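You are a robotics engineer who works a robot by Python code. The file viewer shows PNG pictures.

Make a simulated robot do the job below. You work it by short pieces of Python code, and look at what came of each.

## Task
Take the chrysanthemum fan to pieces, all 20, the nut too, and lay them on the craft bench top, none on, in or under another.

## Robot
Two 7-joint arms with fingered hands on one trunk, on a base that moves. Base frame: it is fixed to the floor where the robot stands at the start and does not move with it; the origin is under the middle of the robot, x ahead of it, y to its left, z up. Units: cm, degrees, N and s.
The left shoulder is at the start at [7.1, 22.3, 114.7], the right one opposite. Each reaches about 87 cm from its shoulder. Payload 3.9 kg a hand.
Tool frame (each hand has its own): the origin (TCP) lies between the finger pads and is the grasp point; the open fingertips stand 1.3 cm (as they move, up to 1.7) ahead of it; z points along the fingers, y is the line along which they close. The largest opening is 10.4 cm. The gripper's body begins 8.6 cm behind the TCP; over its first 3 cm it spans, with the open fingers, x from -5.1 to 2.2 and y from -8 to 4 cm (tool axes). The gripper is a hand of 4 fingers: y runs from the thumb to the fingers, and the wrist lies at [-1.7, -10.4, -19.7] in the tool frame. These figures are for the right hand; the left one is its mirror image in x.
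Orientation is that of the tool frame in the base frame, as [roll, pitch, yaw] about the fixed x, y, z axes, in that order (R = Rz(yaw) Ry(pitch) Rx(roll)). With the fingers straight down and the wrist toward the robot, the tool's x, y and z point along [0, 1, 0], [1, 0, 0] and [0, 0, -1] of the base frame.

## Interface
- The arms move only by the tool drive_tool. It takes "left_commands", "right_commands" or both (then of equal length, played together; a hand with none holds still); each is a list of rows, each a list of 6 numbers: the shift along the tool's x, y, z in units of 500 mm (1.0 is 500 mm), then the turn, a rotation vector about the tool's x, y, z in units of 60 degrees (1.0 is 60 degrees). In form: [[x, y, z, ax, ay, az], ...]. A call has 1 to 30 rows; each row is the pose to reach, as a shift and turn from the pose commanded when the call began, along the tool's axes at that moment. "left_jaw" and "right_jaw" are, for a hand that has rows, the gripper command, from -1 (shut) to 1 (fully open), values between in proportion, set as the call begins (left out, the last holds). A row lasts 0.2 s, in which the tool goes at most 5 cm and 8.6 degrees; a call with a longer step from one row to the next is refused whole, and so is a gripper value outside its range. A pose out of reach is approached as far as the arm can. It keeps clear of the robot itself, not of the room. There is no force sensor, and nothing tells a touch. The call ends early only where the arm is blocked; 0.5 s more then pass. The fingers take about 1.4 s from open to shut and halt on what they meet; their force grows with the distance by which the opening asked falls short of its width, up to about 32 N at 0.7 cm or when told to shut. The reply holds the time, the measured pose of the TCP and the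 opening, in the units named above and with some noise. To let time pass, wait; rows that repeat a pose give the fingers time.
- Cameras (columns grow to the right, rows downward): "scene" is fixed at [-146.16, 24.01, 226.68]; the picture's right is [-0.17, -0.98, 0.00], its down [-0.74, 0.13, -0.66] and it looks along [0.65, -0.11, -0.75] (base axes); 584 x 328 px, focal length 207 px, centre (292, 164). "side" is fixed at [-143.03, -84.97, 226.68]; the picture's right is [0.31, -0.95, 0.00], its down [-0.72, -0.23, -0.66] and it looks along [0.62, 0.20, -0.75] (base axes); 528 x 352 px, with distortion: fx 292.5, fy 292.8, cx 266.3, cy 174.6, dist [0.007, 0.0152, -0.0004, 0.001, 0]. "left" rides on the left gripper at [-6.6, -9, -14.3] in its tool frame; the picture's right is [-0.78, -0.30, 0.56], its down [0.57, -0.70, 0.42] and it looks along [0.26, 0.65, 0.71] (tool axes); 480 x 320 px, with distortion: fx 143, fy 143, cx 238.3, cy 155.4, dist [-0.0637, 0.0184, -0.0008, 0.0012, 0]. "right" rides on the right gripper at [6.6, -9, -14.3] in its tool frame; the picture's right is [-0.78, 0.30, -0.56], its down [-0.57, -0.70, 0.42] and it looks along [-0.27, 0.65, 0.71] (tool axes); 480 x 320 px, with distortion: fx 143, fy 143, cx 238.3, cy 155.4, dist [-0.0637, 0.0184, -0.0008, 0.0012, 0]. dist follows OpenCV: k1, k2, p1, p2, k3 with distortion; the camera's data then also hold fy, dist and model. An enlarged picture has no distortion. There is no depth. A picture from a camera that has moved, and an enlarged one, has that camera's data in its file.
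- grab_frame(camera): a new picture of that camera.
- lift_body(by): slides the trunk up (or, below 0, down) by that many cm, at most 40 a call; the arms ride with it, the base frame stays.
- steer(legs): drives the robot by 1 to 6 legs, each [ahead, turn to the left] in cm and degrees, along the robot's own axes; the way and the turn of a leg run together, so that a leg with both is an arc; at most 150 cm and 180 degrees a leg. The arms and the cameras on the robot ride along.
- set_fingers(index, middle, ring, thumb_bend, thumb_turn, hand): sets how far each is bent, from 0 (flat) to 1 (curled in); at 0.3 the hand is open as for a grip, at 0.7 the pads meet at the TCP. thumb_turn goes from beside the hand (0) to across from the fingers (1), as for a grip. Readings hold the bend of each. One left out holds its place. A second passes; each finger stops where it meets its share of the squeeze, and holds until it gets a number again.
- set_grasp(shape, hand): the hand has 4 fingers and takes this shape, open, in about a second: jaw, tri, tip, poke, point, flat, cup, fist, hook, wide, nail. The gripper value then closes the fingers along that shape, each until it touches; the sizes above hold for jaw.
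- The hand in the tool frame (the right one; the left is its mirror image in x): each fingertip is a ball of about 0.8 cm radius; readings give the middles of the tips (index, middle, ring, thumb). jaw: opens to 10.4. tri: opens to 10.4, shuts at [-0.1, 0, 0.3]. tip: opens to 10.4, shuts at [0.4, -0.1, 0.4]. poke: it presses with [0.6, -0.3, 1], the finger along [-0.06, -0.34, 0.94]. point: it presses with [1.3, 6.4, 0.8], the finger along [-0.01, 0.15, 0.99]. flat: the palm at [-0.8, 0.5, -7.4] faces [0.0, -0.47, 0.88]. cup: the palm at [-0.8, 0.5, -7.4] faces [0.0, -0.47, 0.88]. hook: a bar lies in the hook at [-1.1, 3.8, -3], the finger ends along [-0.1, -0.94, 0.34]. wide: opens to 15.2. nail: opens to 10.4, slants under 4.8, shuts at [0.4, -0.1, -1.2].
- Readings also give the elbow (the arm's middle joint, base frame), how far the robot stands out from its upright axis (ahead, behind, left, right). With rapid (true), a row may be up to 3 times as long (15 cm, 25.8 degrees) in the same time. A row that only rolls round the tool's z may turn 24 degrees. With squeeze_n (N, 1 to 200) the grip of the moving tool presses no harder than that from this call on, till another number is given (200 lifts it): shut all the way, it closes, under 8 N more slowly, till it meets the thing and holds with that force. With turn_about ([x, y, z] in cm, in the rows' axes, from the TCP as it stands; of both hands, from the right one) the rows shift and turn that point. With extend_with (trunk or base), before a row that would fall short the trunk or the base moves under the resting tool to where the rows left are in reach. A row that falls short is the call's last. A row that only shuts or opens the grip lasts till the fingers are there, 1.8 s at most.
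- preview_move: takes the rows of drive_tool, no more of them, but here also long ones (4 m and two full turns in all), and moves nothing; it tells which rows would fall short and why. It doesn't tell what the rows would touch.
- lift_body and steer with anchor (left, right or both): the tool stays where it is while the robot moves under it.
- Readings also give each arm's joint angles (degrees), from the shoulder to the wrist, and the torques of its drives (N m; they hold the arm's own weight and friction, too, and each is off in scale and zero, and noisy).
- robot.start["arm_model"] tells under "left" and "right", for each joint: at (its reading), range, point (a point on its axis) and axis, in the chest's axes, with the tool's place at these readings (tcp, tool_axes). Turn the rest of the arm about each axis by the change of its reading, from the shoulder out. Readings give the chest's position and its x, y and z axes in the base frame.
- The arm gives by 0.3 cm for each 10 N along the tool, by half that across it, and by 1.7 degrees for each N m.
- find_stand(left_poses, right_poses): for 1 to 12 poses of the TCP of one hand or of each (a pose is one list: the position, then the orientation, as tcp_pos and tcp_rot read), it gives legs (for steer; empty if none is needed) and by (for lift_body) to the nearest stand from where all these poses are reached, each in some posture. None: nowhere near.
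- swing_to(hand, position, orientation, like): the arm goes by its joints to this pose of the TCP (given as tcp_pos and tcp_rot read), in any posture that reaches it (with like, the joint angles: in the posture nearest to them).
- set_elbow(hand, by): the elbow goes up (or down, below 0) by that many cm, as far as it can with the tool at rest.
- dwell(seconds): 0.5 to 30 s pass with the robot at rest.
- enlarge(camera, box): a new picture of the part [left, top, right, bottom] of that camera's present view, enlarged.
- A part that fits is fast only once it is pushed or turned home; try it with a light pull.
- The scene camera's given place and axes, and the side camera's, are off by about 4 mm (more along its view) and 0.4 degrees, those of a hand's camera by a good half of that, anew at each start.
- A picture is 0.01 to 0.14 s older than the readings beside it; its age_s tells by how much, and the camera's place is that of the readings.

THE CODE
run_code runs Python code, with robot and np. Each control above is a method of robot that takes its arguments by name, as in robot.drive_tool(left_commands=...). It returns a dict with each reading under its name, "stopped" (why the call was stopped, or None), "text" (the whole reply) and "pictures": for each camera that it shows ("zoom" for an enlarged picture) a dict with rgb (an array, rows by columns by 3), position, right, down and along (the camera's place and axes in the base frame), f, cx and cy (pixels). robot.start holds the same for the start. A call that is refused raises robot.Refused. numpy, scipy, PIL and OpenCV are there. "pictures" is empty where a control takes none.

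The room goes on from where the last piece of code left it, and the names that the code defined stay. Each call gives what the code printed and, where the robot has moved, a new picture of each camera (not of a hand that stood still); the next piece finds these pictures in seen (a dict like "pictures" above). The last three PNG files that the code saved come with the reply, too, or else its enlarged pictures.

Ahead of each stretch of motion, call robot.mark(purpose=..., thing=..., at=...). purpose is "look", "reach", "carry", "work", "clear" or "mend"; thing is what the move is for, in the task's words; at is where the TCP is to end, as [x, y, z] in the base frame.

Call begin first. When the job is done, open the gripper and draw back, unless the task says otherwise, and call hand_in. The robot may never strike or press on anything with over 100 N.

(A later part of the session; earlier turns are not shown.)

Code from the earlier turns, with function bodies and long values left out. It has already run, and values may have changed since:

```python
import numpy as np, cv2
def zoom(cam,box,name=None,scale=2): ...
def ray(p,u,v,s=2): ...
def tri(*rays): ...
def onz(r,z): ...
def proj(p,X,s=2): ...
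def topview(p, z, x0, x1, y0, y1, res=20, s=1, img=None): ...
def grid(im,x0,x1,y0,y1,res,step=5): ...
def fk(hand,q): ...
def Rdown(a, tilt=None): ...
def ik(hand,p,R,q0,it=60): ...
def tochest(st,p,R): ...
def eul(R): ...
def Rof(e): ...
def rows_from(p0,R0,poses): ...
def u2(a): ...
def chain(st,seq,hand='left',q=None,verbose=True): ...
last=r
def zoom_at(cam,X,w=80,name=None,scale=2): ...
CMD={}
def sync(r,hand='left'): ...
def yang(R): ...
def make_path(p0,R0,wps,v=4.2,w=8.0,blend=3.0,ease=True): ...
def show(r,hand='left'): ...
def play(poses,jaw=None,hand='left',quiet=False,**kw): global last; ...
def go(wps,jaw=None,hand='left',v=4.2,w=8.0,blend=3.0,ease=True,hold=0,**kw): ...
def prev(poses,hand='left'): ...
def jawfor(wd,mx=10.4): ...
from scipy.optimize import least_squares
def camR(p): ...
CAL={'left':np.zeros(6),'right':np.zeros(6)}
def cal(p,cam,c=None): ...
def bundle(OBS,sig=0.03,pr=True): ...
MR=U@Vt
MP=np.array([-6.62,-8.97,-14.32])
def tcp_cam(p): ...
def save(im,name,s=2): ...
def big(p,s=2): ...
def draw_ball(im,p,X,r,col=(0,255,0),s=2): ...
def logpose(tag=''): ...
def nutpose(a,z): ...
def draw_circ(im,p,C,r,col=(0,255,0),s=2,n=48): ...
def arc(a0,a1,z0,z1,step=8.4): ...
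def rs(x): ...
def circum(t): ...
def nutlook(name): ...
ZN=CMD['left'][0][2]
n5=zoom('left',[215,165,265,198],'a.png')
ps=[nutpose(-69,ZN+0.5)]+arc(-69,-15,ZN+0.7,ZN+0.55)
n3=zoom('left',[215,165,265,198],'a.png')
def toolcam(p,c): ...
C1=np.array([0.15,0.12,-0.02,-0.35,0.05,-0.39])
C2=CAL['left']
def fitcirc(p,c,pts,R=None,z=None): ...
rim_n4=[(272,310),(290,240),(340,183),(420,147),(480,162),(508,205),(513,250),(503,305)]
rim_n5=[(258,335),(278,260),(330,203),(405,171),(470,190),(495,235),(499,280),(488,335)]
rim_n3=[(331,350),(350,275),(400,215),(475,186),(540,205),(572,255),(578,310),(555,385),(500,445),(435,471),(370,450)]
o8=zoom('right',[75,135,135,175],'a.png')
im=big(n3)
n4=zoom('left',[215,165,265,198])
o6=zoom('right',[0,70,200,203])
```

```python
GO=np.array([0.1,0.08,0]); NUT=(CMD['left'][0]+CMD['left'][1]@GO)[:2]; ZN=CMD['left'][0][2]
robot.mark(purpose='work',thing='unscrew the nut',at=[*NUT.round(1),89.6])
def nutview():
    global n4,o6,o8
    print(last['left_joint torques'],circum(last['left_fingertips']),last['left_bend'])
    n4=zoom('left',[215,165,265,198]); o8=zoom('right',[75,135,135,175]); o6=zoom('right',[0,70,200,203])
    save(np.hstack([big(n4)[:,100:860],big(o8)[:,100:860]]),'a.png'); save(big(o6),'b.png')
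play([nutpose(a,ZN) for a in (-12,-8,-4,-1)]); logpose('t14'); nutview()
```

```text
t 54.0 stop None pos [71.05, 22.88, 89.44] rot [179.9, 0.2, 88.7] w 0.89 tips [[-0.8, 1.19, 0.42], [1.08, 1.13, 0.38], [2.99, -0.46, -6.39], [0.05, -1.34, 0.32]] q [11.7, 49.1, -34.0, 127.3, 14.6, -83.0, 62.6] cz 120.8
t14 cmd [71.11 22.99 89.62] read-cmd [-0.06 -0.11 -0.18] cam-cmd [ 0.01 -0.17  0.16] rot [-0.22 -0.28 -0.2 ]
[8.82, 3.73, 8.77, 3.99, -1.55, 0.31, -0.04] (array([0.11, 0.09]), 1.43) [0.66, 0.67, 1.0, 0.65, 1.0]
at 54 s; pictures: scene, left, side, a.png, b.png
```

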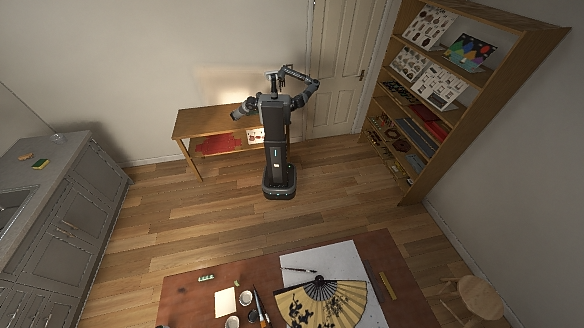

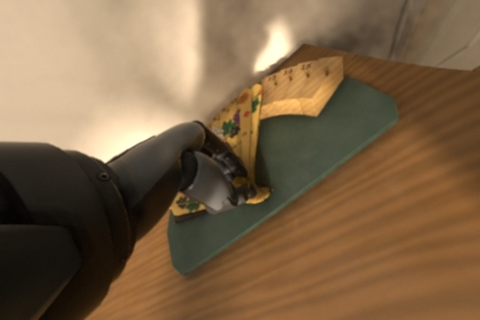

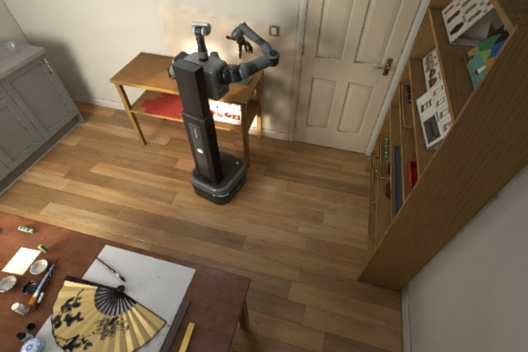

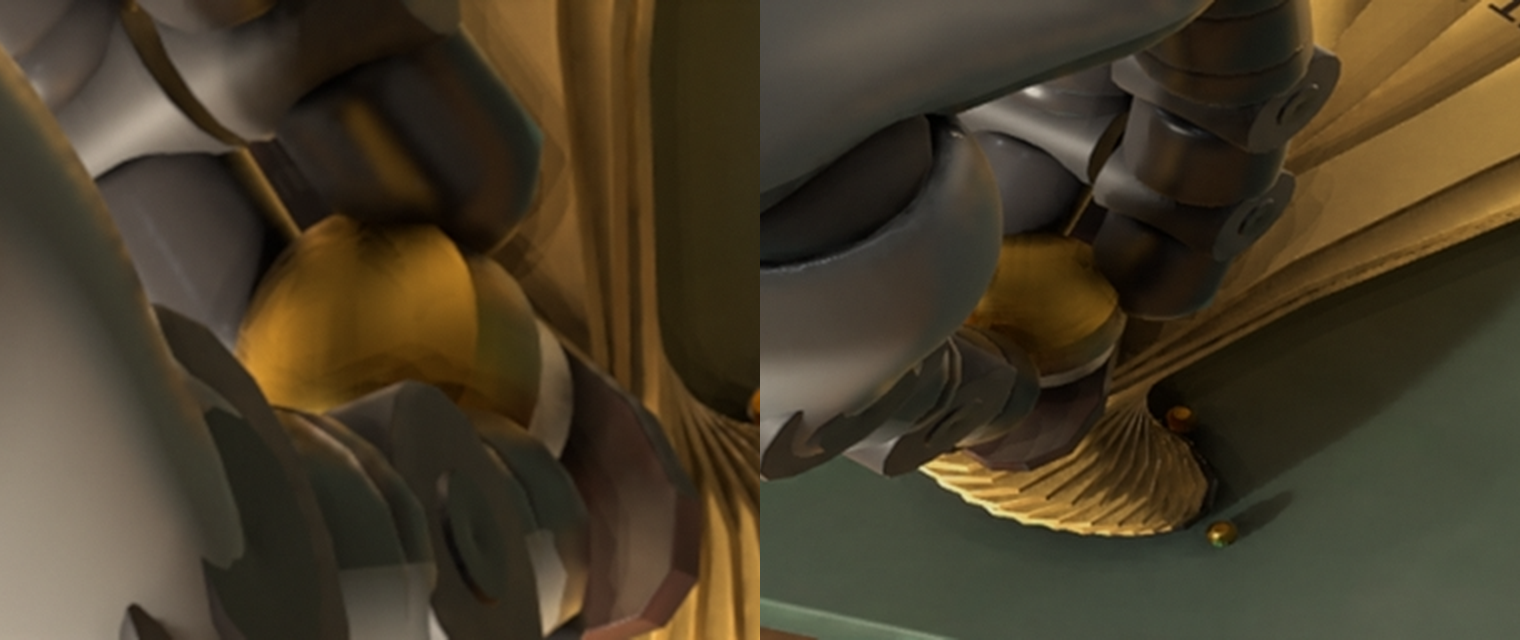

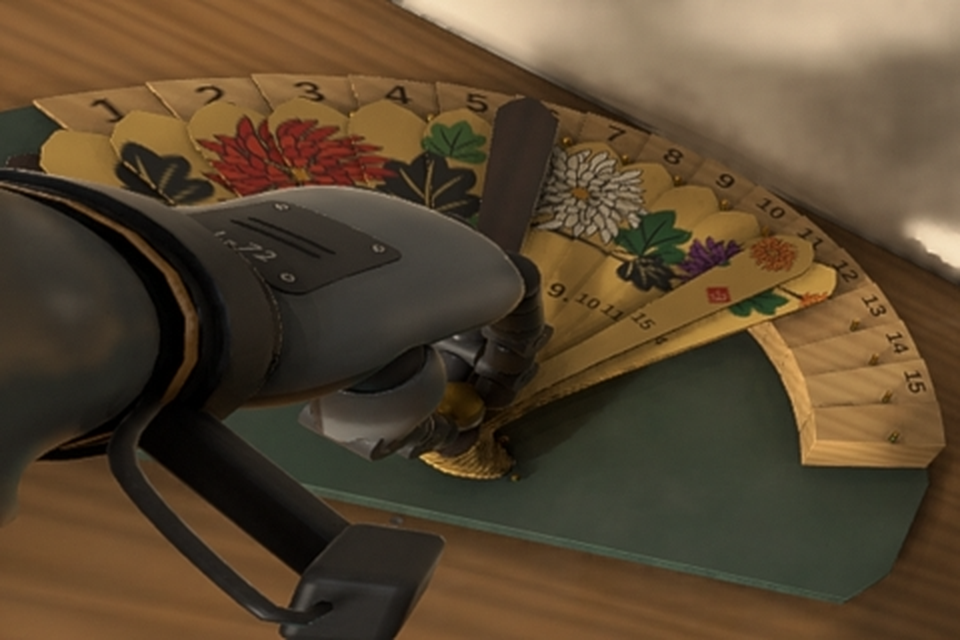

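```python
play(arc(-1,30,ZN,ZN+0.02)); logpose('t30'); print(last['left_joint torques'],circum(last['left_fingertips']))
play([CMD['left']],jaw=jawfor(3.4),quiet=True)
robot.mark(purpose='reach',thing='nut, for the next half turn',at=[*NUT.round(1),89.6])
play(arc(30,-150,ZN+0.05,ZN+0.02)); logpose('set')
nutview()
```

```text
t 55.4 stop None pos [71.03, 22.78, 89.4] rot [-180.0, 0.1, 119.8] w 0.92 tips [[-0.8, 1.19, 0.42], [1.08, 1.15, 0.42], [2.99, -0.46, -6.39], [-0.01, -1.42, 0.27]] q [17.5, 36.9, -38.1, 120.3, 3.0, -105.7, 85.3] cz 120.76
t30 cmd [71.18 22.96 89.64] read-cmd [-0.15 -0.18 -0.24] cam-cmd [-0.06 -0.2  -0.14] rot [-0.19 -0.06 -0.11]
[10.45, 2.95, 7.85, 3.68, -1.57, -0.04, -0.14] (array([0.12, 0.04]), 1.47)
t 62.0 stop None pos [71.16, 23.11, 89.45] rot [-179.9, -0.2, -60.4] w 3.26 tips [[-0.93, 2.51, 0.39], [1.14, 2.5, 0.43], [2.95, -0.68, -5.46], [0.06, -2.55, 0.31]] q [45.0, 50.0, -39.2, 88.2, 102.5, -103.3, -96.5] cz 120.85
set cmd [71.21 23.21 89.64] read-cmd [-0.05 -0.1  -0.19] cam-cmd [ 0.05 -0.13 -0.01] rot [-0.23 -0.06 -0.29]
[15.27, 4.85, 10.69, 1.35, -0.07, -0.11, -0.08] (array([0.09, 0.08]), 2.63) [0.57, 0.57, 0.95, 0.58, 1.0]
at 62 s; pictures: scene, left, side, a.png, b.png
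```

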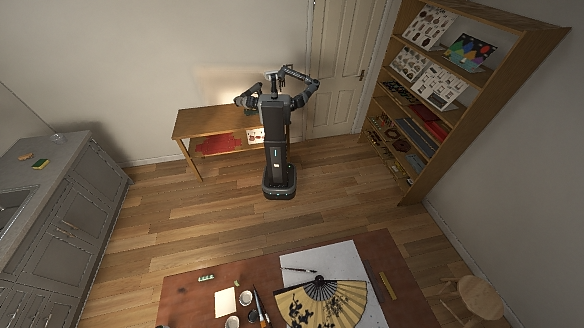

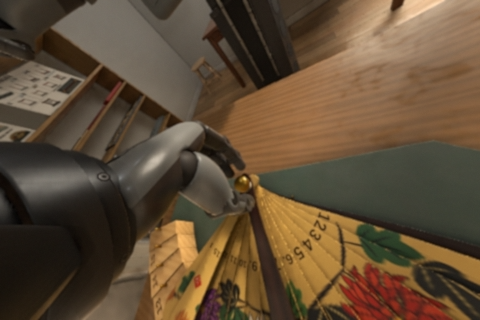

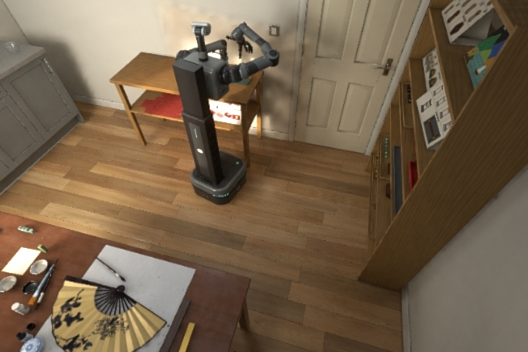

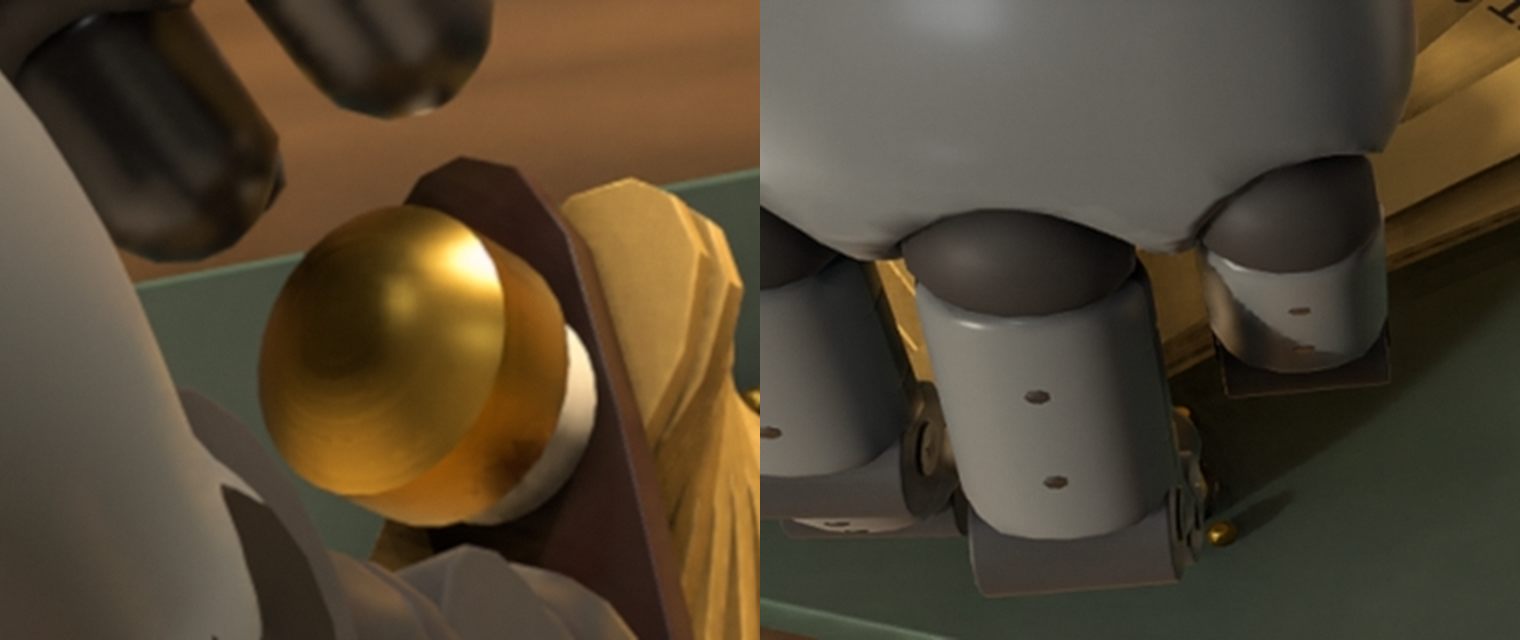

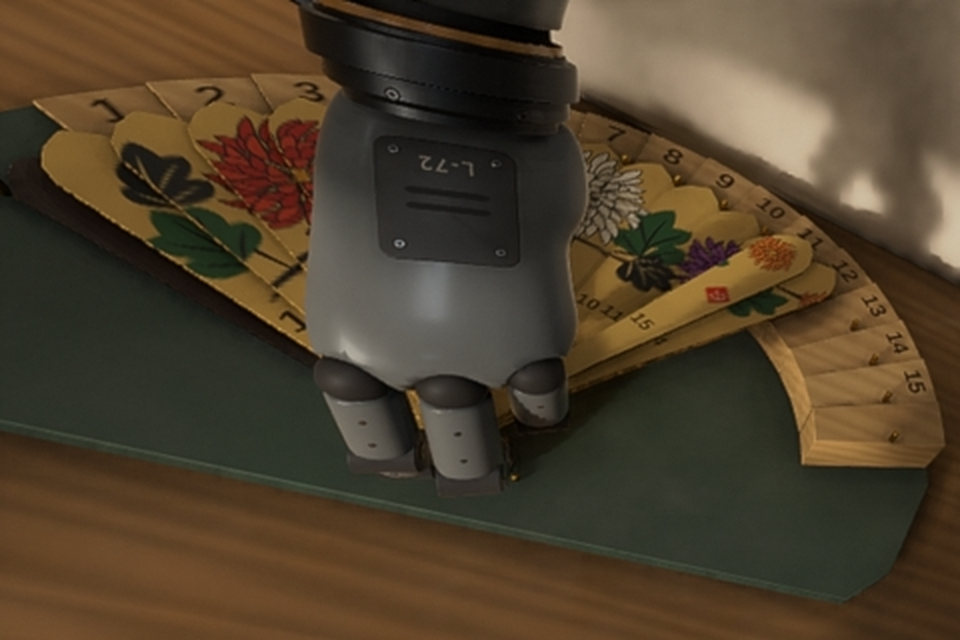

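```python
rim=[(360,375),(378,295),(435,232),(508,205),(565,222),(598,265),(605,330),(583,400),(530,465),(465,496),(400,475)]
print(fitcirc(n4,C1,rim,R=0.97),fitcirc(n4,C1,rim,z=0.2))
robot.mark(purpose='work',thing='unscrew the nut',at=[*NUT.round(1),89.7])
ZN=CMD['left'][0][2]
play([CMD['left']],jaw=jawfor(0.6),squeeze_n=10); c,rr=circum(last['left_fingertips']); print(c,rr)
play(arc(-150,-60,ZN,ZN+0.03)); logpose('t90'); nutview()
```

```text
(array([-0.07, -0.07,  0.26]), np.float64(0.03)) (array([-0.1 , -0.11,  0.97]), np.float64(0.03))
t 63.3 stop None pos [71.15, 23.15, 89.41] rot [-179.9, -0.2, -60.2] w 1.35 tips [[-0.82, 1.47, 0.43], [1.15, 1.42, 0.36], [2.97, -0.71, -5.91], [0.04, -1.31, 0.1]] q [44.9, 50.0, -39.3, 88.2, 102.5, -103.2, -96.4] cz 120.85
[0.13 0.24] 1.56
t 66.2 stop None pos [71.07, 22.9, 89.55] rot [179.8, 0.1, 29.9] w 1.47 tips [[-0.82, 1.47, 0.43], [1.15, 1.42, 0.36], [3.04, -0.39, -6.39], [0.04, -1.31, 0.1]] q [17.0, 68.4, -30.2, 122.7, 68.2, -53.3, -2.9] cz 120.72
t90 cmd [71.07 23.11 89.67] read-cmd [ 0.   -0.21 -0.12] cam-cmd [-0.08 -0.16 -0.08] rot [-0.21  0.01 -0.02]
[10.04, 6.64, 11.67, 1.31, -0.79, 0.47, -0.02] (array([0.13, 0.24]), 1.56) [0.65, 0.66, 1.0, 0.65, 1.0]
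at 66 s; pictures: scene, left, side, a.png, b.png
```

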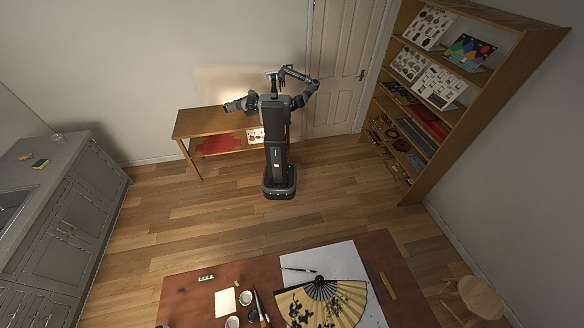

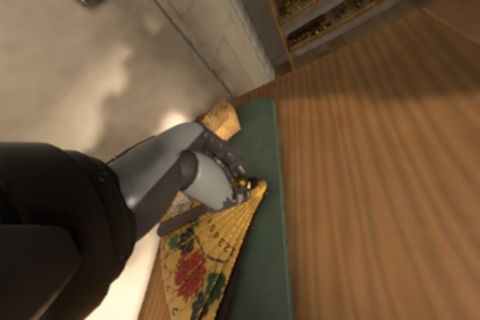

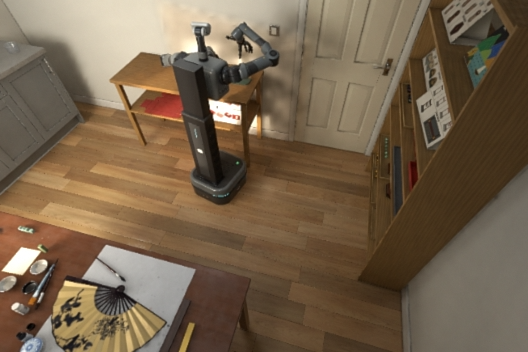

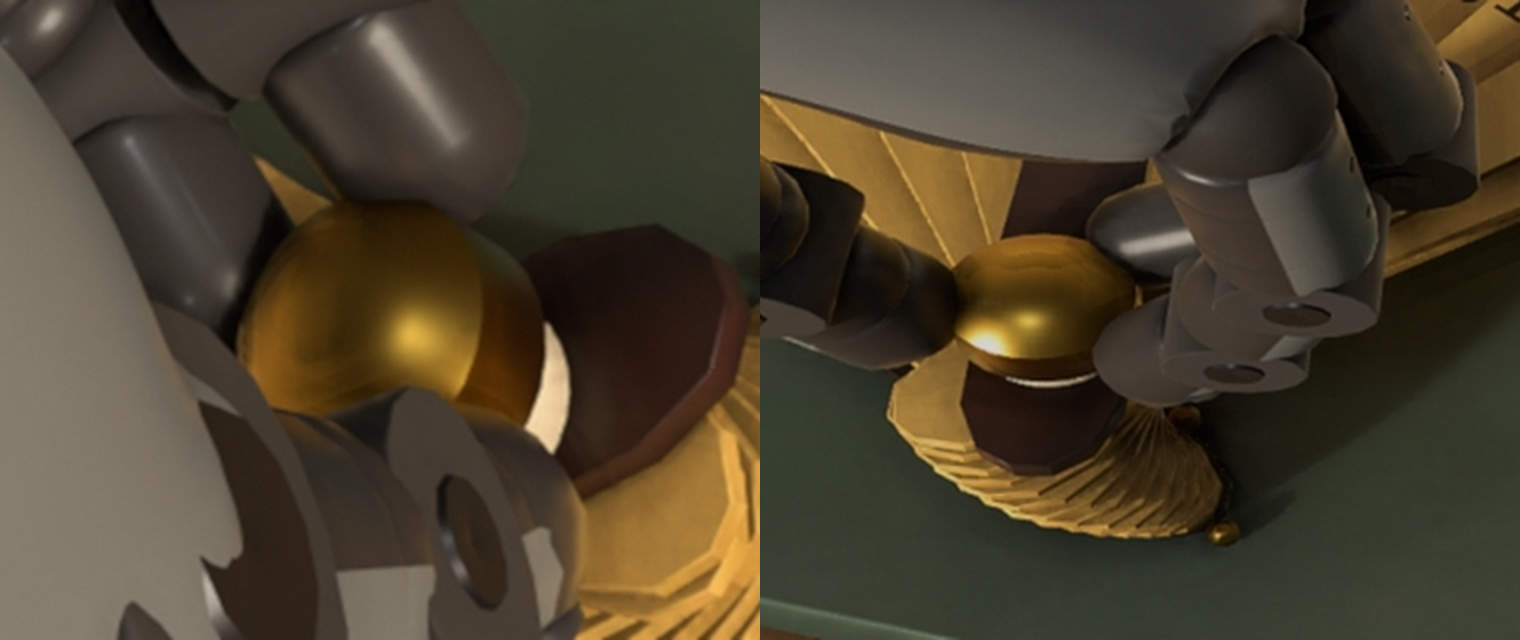

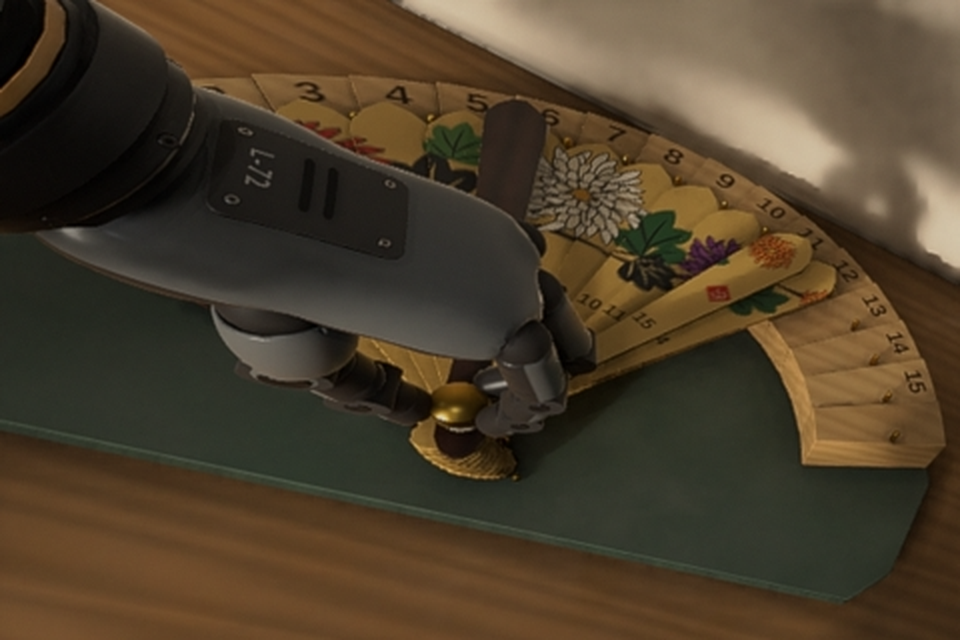

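```python
GO=np.array([0.13,0.24,0]); N0=(CMD['left'][0]+CMD['left'][1]@GO)[:2]; N1=NUT+[0.0,0.08]
ps=[]
A=arc(-60,30,ZN+0.03,ZN+0.06)
for i,(p,R) in enumerate(A):
    t=min(1,(i+1)/5); ps.append((p+np.r_[N0+(N1-N0)*t-NUT,0],R))
play(ps); NUT=N1.copy(); logpose('t180'); na=zoom('left',[220,165,280,205])
p0,R0=CMD['left']
play([(p0+[0,0,0.35],R0)]*2); logpose('pull'); nb=zoom('left',[220,165,280,205])
save(np.hstack([big(na)[:,:800],big(nb)[:,:800]]),'a.png')
```

```text
t 69.1 stop None pos [71.01, 22.69, 89.63] rot [-179.9, 0.0, 120.0] w 1.33 tips [[-0.82, 1.47, 0.43], [1.15, 1.42, 0.36], [3.04, -0.39, -6.39], [0.09, -1.48, 0.27]] q [18.4, 38.3, -39.3, 120.8, 4.4, -106.2, 87.1] cz 120.94
t180 cmd [71.05 22.93 89.7 ] read-cmd [-0.04 -0.24 -0.07] cam-cmd [-0.06 -0.25  0.09] rot [-0.09 -0.04 -0.06]
t 69.5 stop None pos [71.08, 22.8, 89.93] rot [-180.0, 0.1, 119.8] w 1.34 tips [[-0.82, 1.47, 0.43], [1.15, 1.42, 0.36], [3.04, -0.39, -6.39], [-0.05, -1.41, 0.36]] q [18.7, 38.3, -39.0, 121.1, 4.7, -106.6, 86.7] cz 120.94
pull cmd [71.05 22.93 90.05] read-cmd [ 0.03 -0.13 -0.12] cam-cmd [-0.03 -0.24 -0.11] rot [ 0.    0.1  -0.07]
at 70 s; pictures: scene, left, side, a.png
```

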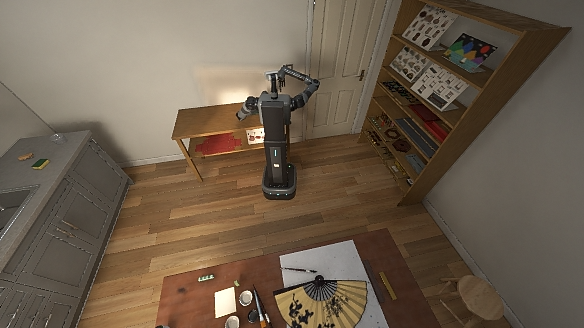

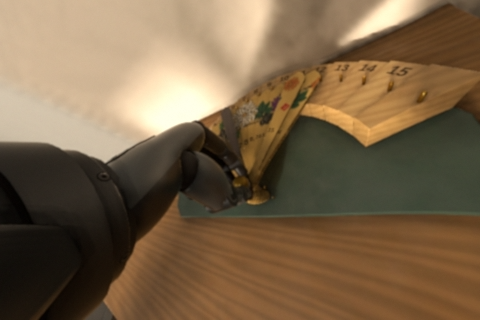

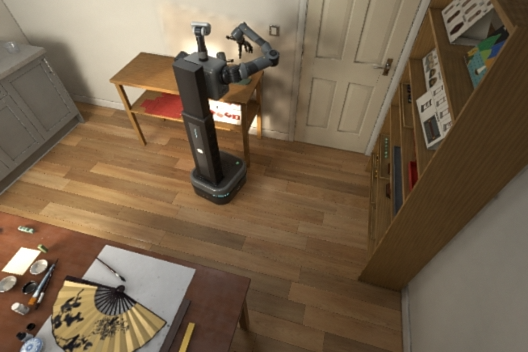

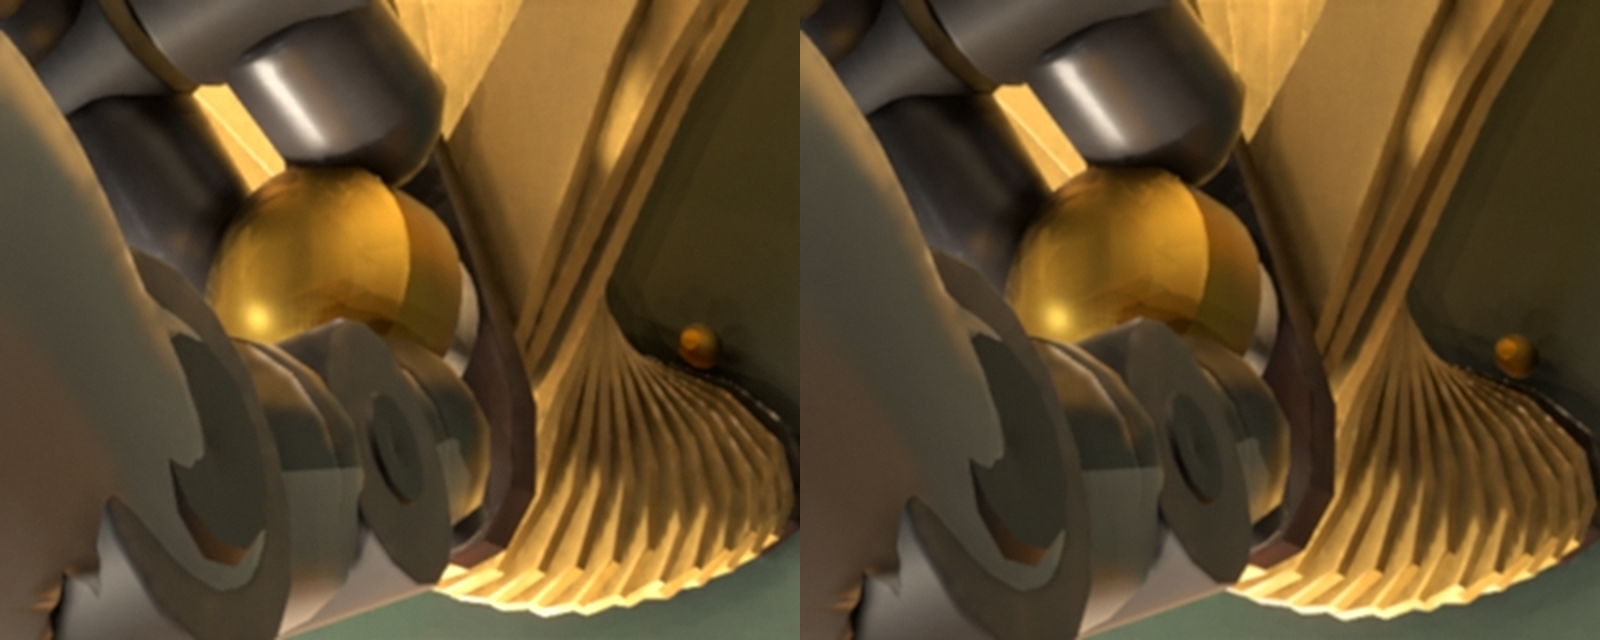

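```python
GO=np.array([0.13,0.2,0])
def npose(a,z):
    t=np.clip((a+150)/90,0,1); N=np.array([71.22,23.27])*(1-t)+np.array([71.2,23.14])*t
    R=Rdown(a); return (np.r_[N,z]-R@GO,R)
def narc(a0,a1,z0,z1,step=8.4):
    n=int(np.ceil(abs(a1-a0)/step+0.9)); st=np.ones(n); st[0]=0.55; st[-1]=0.55
    return [npose(a0+(a1-a0)*k,z0+(z1-z0)*k) for k in np.cumsum(st)/st.sum()]
def regrip(z):
    robot.mark(purpose='reach',thing='nut, for the next half turn',at=[71.3,23.4,round(z,1)])
    play([CMD['left']],jaw=jawfor(3.6),quiet=True)
    pe=npose(-150,z)[0]; a0=yang(CMD['left'][1])
    st=np.ones(11); st[0]=0.6; st[-1]=0.5
    a1=a0-7
    ps=[(pe,Rdown(a1))]+[(pe,Rdown(a1+(-150-a1)*k)) for k in np.cumsum(st)/st.sum()]
    play(ps); logpose('set')
    return zoom('left',[215,165,265,198])
ZN=89.7
play([(np.r_[CMD['left'][0][:2],ZN],CMD['left'][1])],quiet=True)
s2=regrip(ZN)
save(np.hstack([big(n3)[:,200:860],big(s2)[:,200:860]]),'a.png')
```

```text
t 74.6 stop None pos [71.23, 23.35, 89.44] rot [-180.0, 0.0, -60.2] w 3.51 tips [[-0.84, 2.6, 0.36], [1.04, 2.66, 0.38], [3.0, -0.66, -5.37], [0.11, -2.56, 0.33]] q [46.1, 51.1, -41.1, 87.8, 103.8, -102.4, -96.9] cz 120.87
set cmd [71.33 23.48 89.7 ] read-cmd [-0.1  -0.13 -0.26] cam-cmd [ 0.22  0.01 -0.11] rot [0.06 0.1  0.03]
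at 75 s; pictures: scene, left, side, a.png
```

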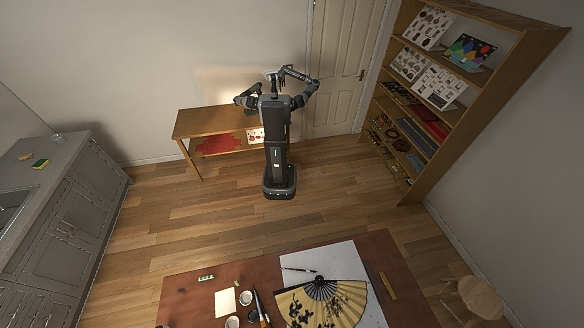

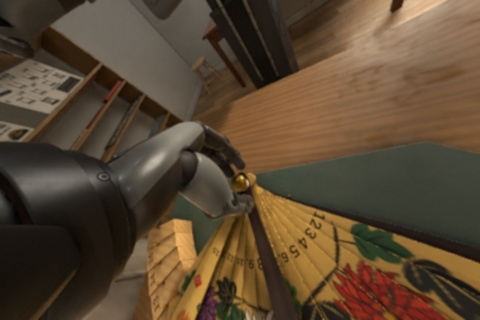

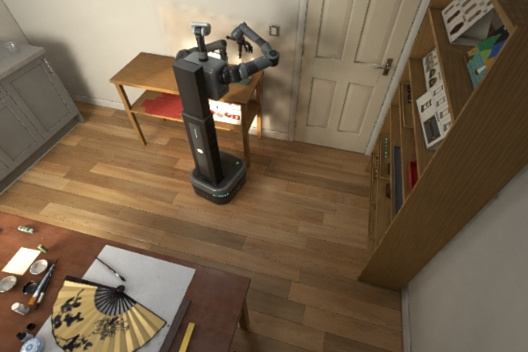

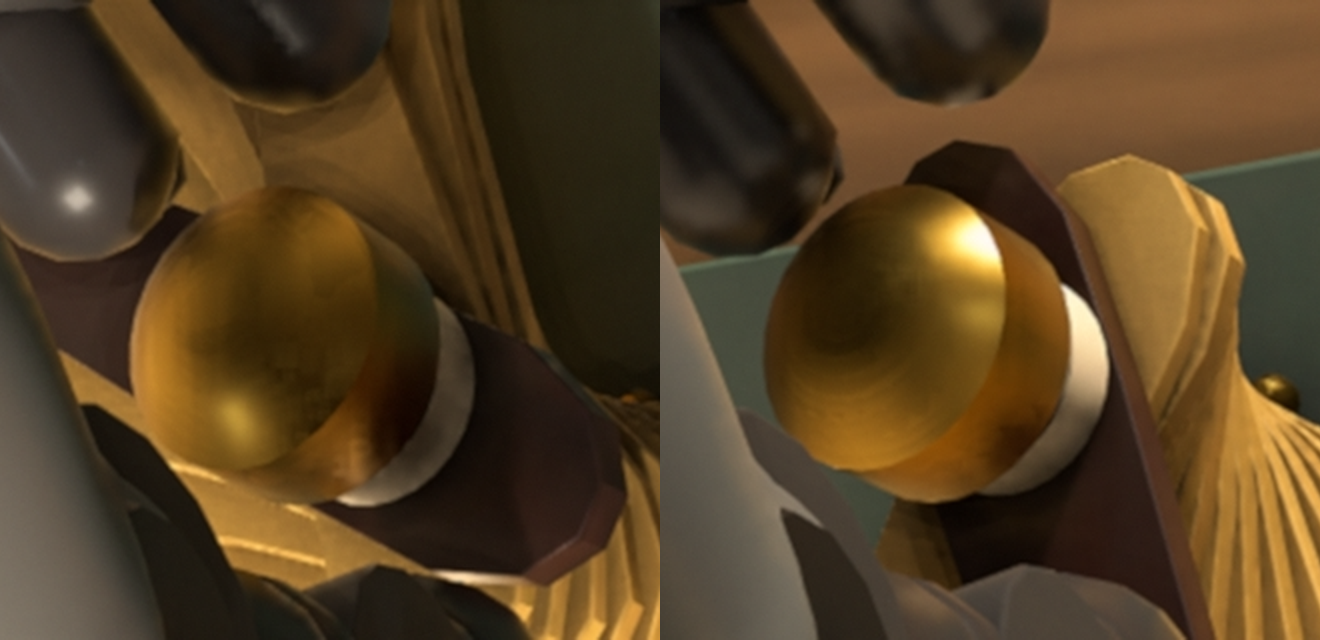

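```python
rim=[(305,355),(323,275),(380,211),(450,184),(505,202),(538,245),(545,305),(523,378),(470,442),(405,472),(342,452)]
print(fitcirc(s2,C1,rim,R=0.97))
def stroke(z0,z1):
    robot.mark(purpose='work',thing='unscrew the nut',at=[71.1,22.9,round(z1,1)])
    play([CMD['left']],jaw=jawfor(0.6),squeeze_n=10,quiet=True); print('grip',circum(last['left_fingertips']))
    play(narc(-150,30,z0,z1)); logpose('end'); print(circum(last['left_fingertips']),last['left_joint torques'])
    return zoom('left',[220,165,280,205])
e2=stroke(ZN,ZN+0.12); ZN+=0.12
save(np.hstack([big(na)[:,:800],big(e2)[:,:800]]),'a.png')
o6=zoom('right',[0,70,200,203],'b.png')
```

```text
(array([0.2 , 0.22, 0.11]), np.float64(0.022))
grip (array([0.19, 0.11]), 1.59)
t 81.1 stop None pos [70.99, 22.71, 89.63] rot [180.0, 0.0, 120.0] w 1.29 tips [[-0.79, 1.04, 0.44], [1.08, 1.44, 0.39], [3.04, -0.32, -6.38], [0.06, -1.42, 0.22]] q [19.7, 39.9, -40.5, 121.1, 6.1, -106.2, 88.6] cz 120.85
end cmd [71.09 22.93 89.82] read-cmd [-0.1  -0.22 -0.19] cam-cmd [ 0.02 -0.23 -0.06] rot [ 0.21 -0.07  0.02]
(array([0.39, 0.07]), 1.53) [10.78, 3.8, 8.59, 4.06, -1.49, 0.01, -0.11]
at 81 s; pictures: scene, left, side, a.png, b.png
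```

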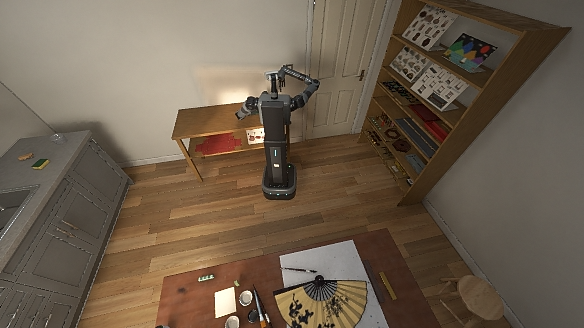

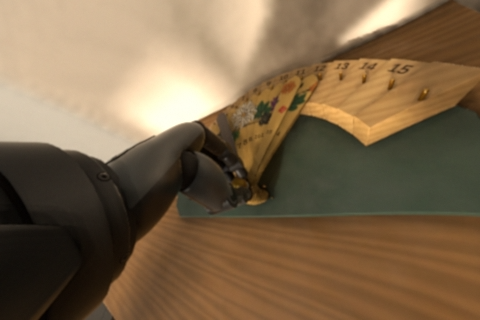

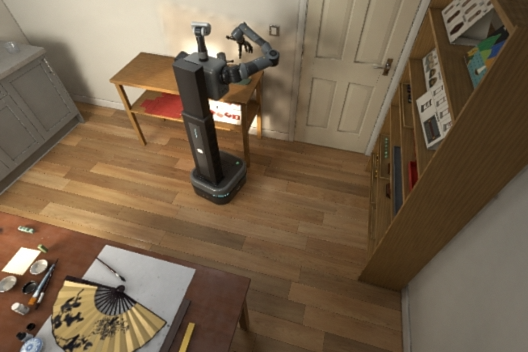

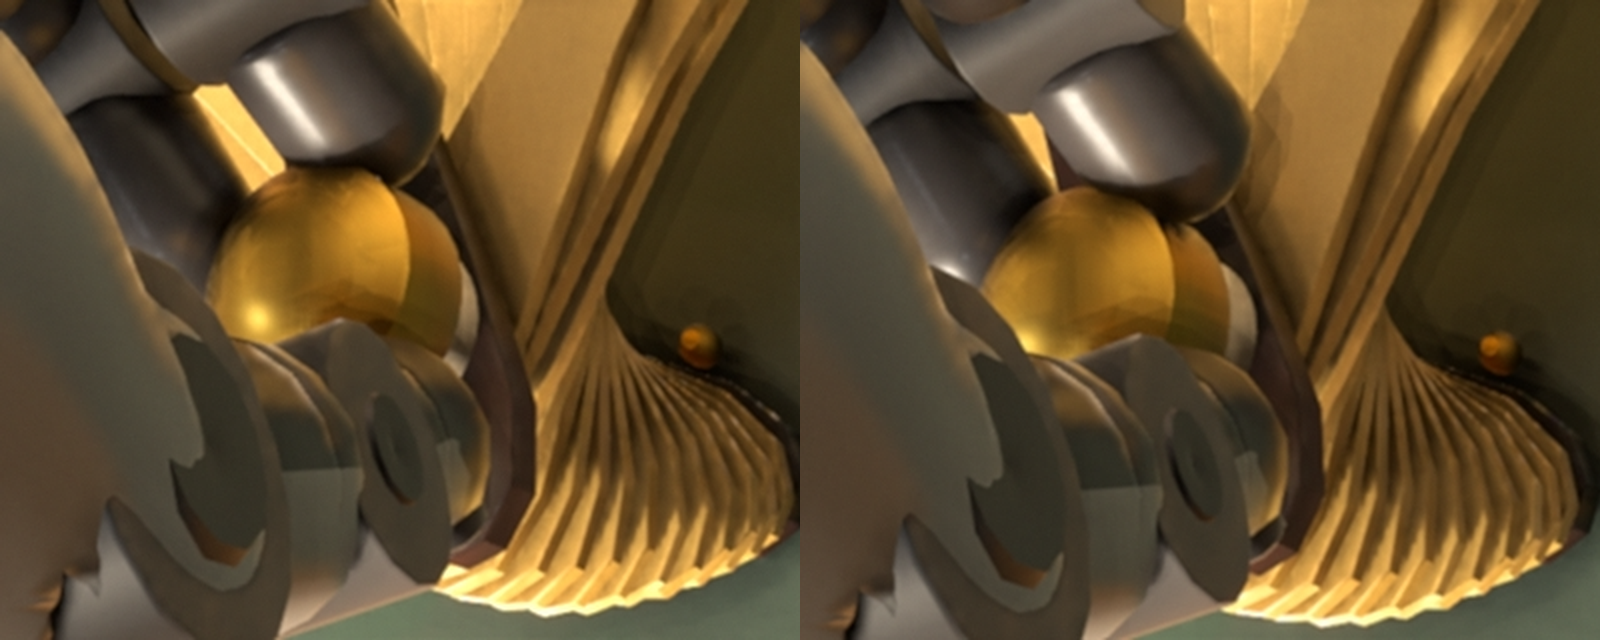

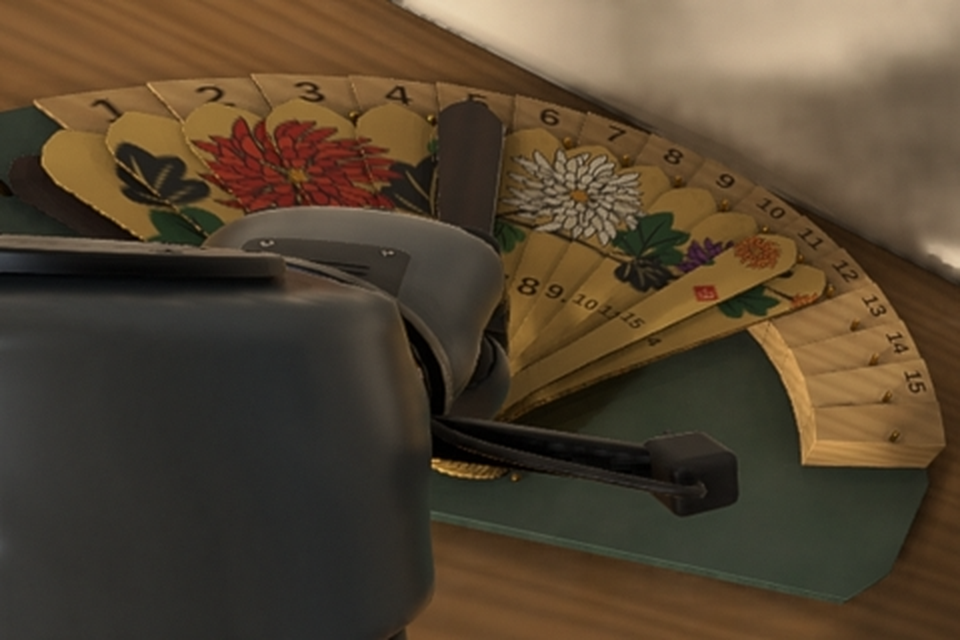

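```python
p0,R0=CMD['left']
play([(p0+[0,0,0.35],R0)]*2); logpose('pull'); nb=zoom('left',[220,165,280,205])
save(np.hstack([big(e2)[:,:800],big(nb)[:,:800]]),'a.png')
```

```text
t 81.5 stop None pos [70.87, 22.7, 90.08] rot [180.0, 0.0, 119.9] w 1.29 tips [[-0.79, 1.04, 0.44], [1.08, 1.44, 0.39], [3.04, -0.32, -6.38], [0.06, -1.42, 0.22]] q [19.6, 40.0, -40.2, 121.8, 6.2, -106.7, 88.4] cz 120.85
pull cmd [71.09 22.93 90.17] read-cmd [-0.22 -0.23 -0.09] cam-cmd [-0.04 -0.34 -0.08] rot [ 0.08 -0.08 -0.11]
at 82 s; pictures: scene, left, side, a.png
```

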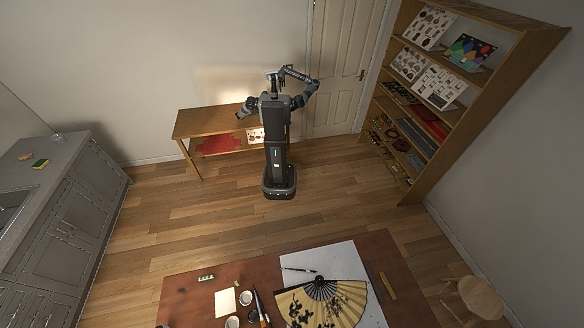

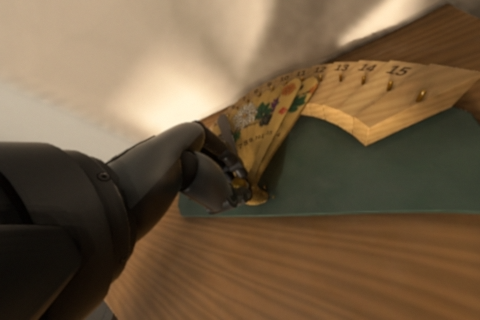

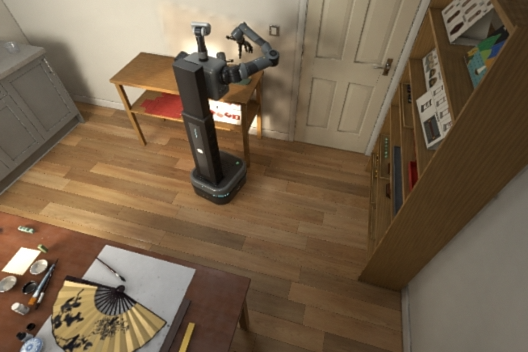

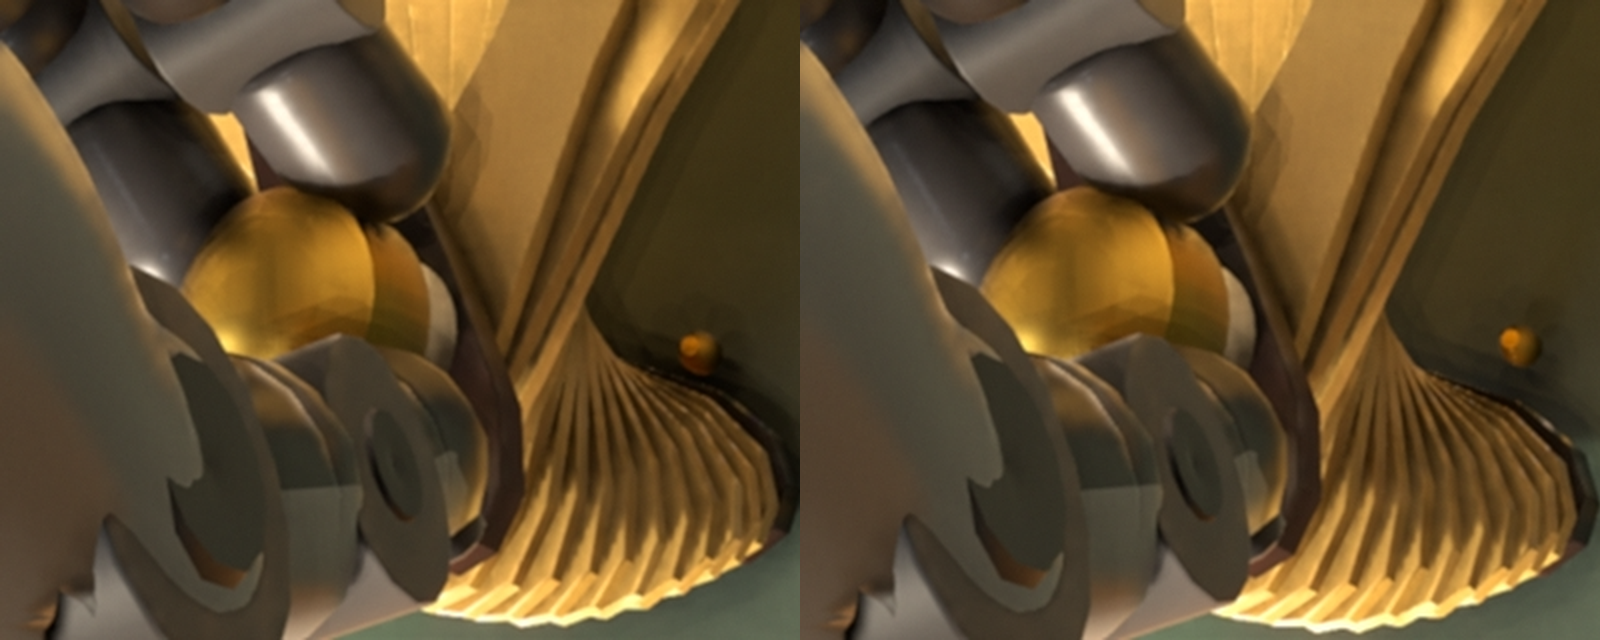

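```python
p0,R0=CMD['left']
play([(np.r_[p0[:2]+[0.17,-0.05],ZN-0.03],R0)],quiet=True)
s3=regrip(ZN)
save(np.hstack([big(s2)[:,200:860],big(s3)[:,200:860]]),'a.png')
o6=zoom('right',[0,70,200,203],'b.png')
```

```text
t 86.5 stop None pos [71.45, 23.2, 89.7] rot [-180.0, -0.4, -60.5] w 3.67 tips [[-0.97, 2.55, 0.46], [1.06, 2.63, 0.35], [2.98, -0.7, -5.3], [-0.03, -2.57, 0.22]] q [46.5, 51.4, -41.5, 87.7, 104.3, -102.0, -97.6] cz 120.98
set cmd [71.33 23.48 89.82] read-cmd [ 0.12 -0.28 -0.12] cam-cmd [ 0.22 -0.13  0.  ] rot [-0.37 -0.16 -0.43]
at 86 s; pictures: scene, left, side, a.png, b.png
```

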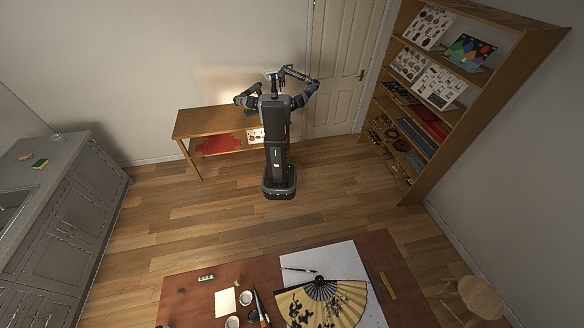

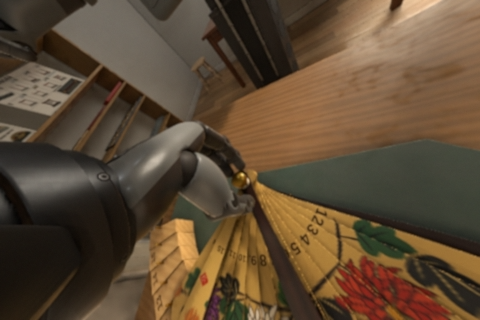

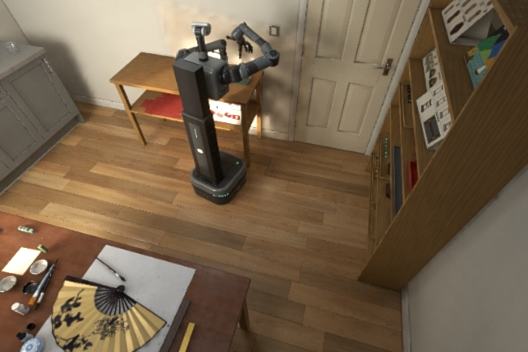

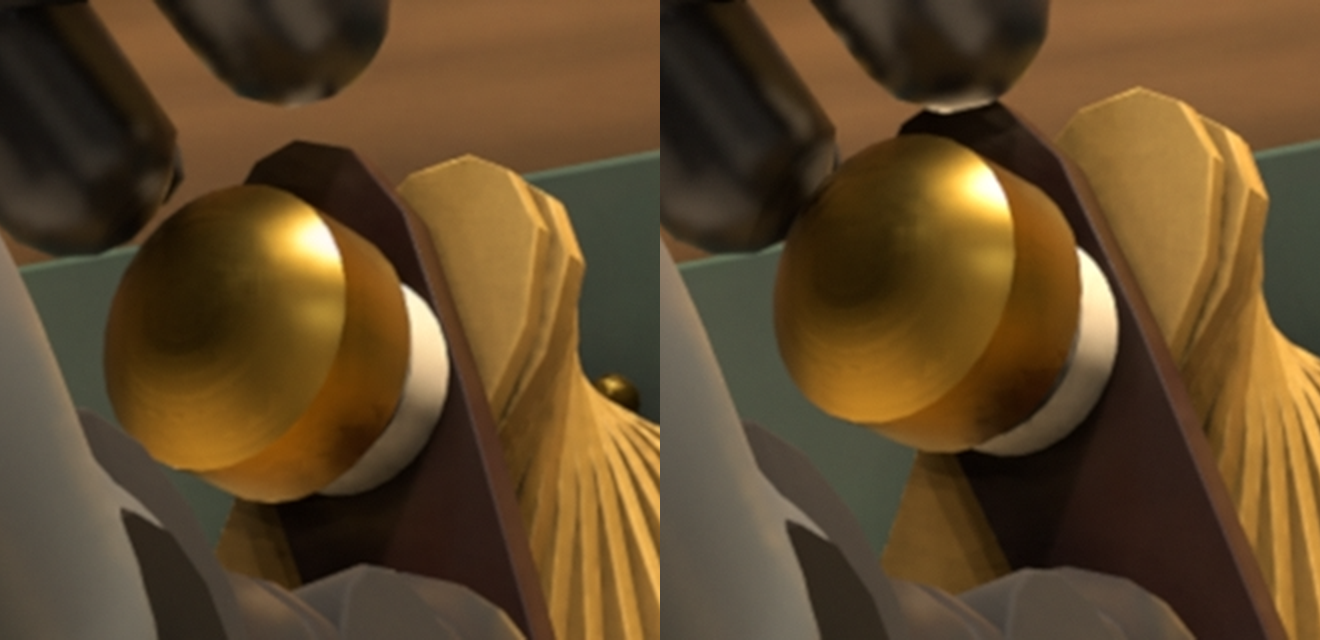

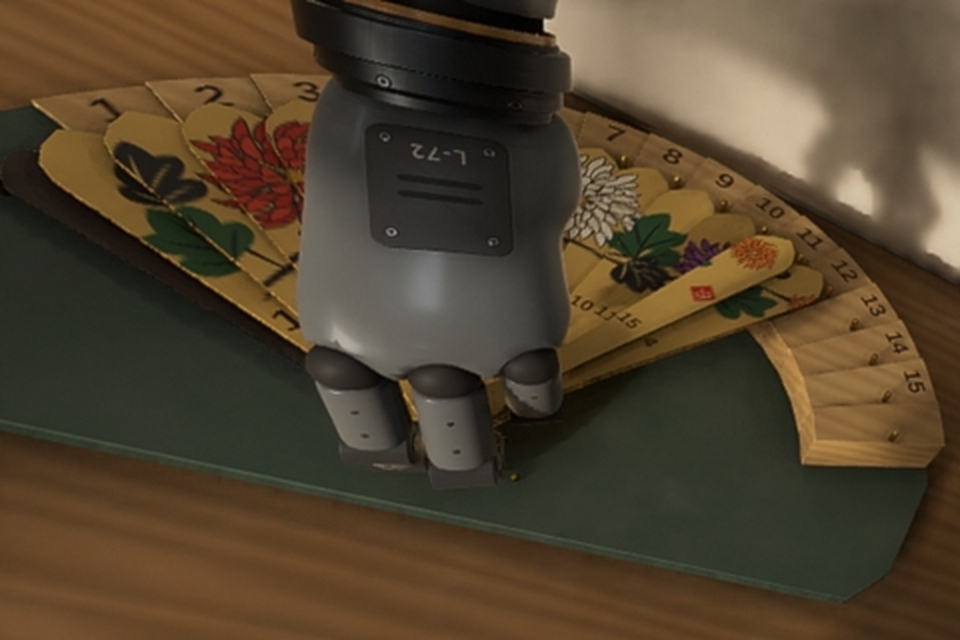

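```python
w1=zoom('left',[225,155,325,222],'a.png')
rim=[(u+10,v-49) for u,v in [(305,355),(323,275),(380,211),(450,184),(505,202),(538,245),(545,305),(523,378),(470,442),(405,472),(342,452)]]
print(fitcirc(s3,C1,rim,R=0.97))
w2=zoom('left',[360,200,480,280],'b.png')
w3=zoom('right',[0,85,80,138],'c.png')
```

```text
(array([-0.06,  0.4 , -0.04]), np.float64(0.023))
at 86 s; pictures: a.png, b.png, c.png
```

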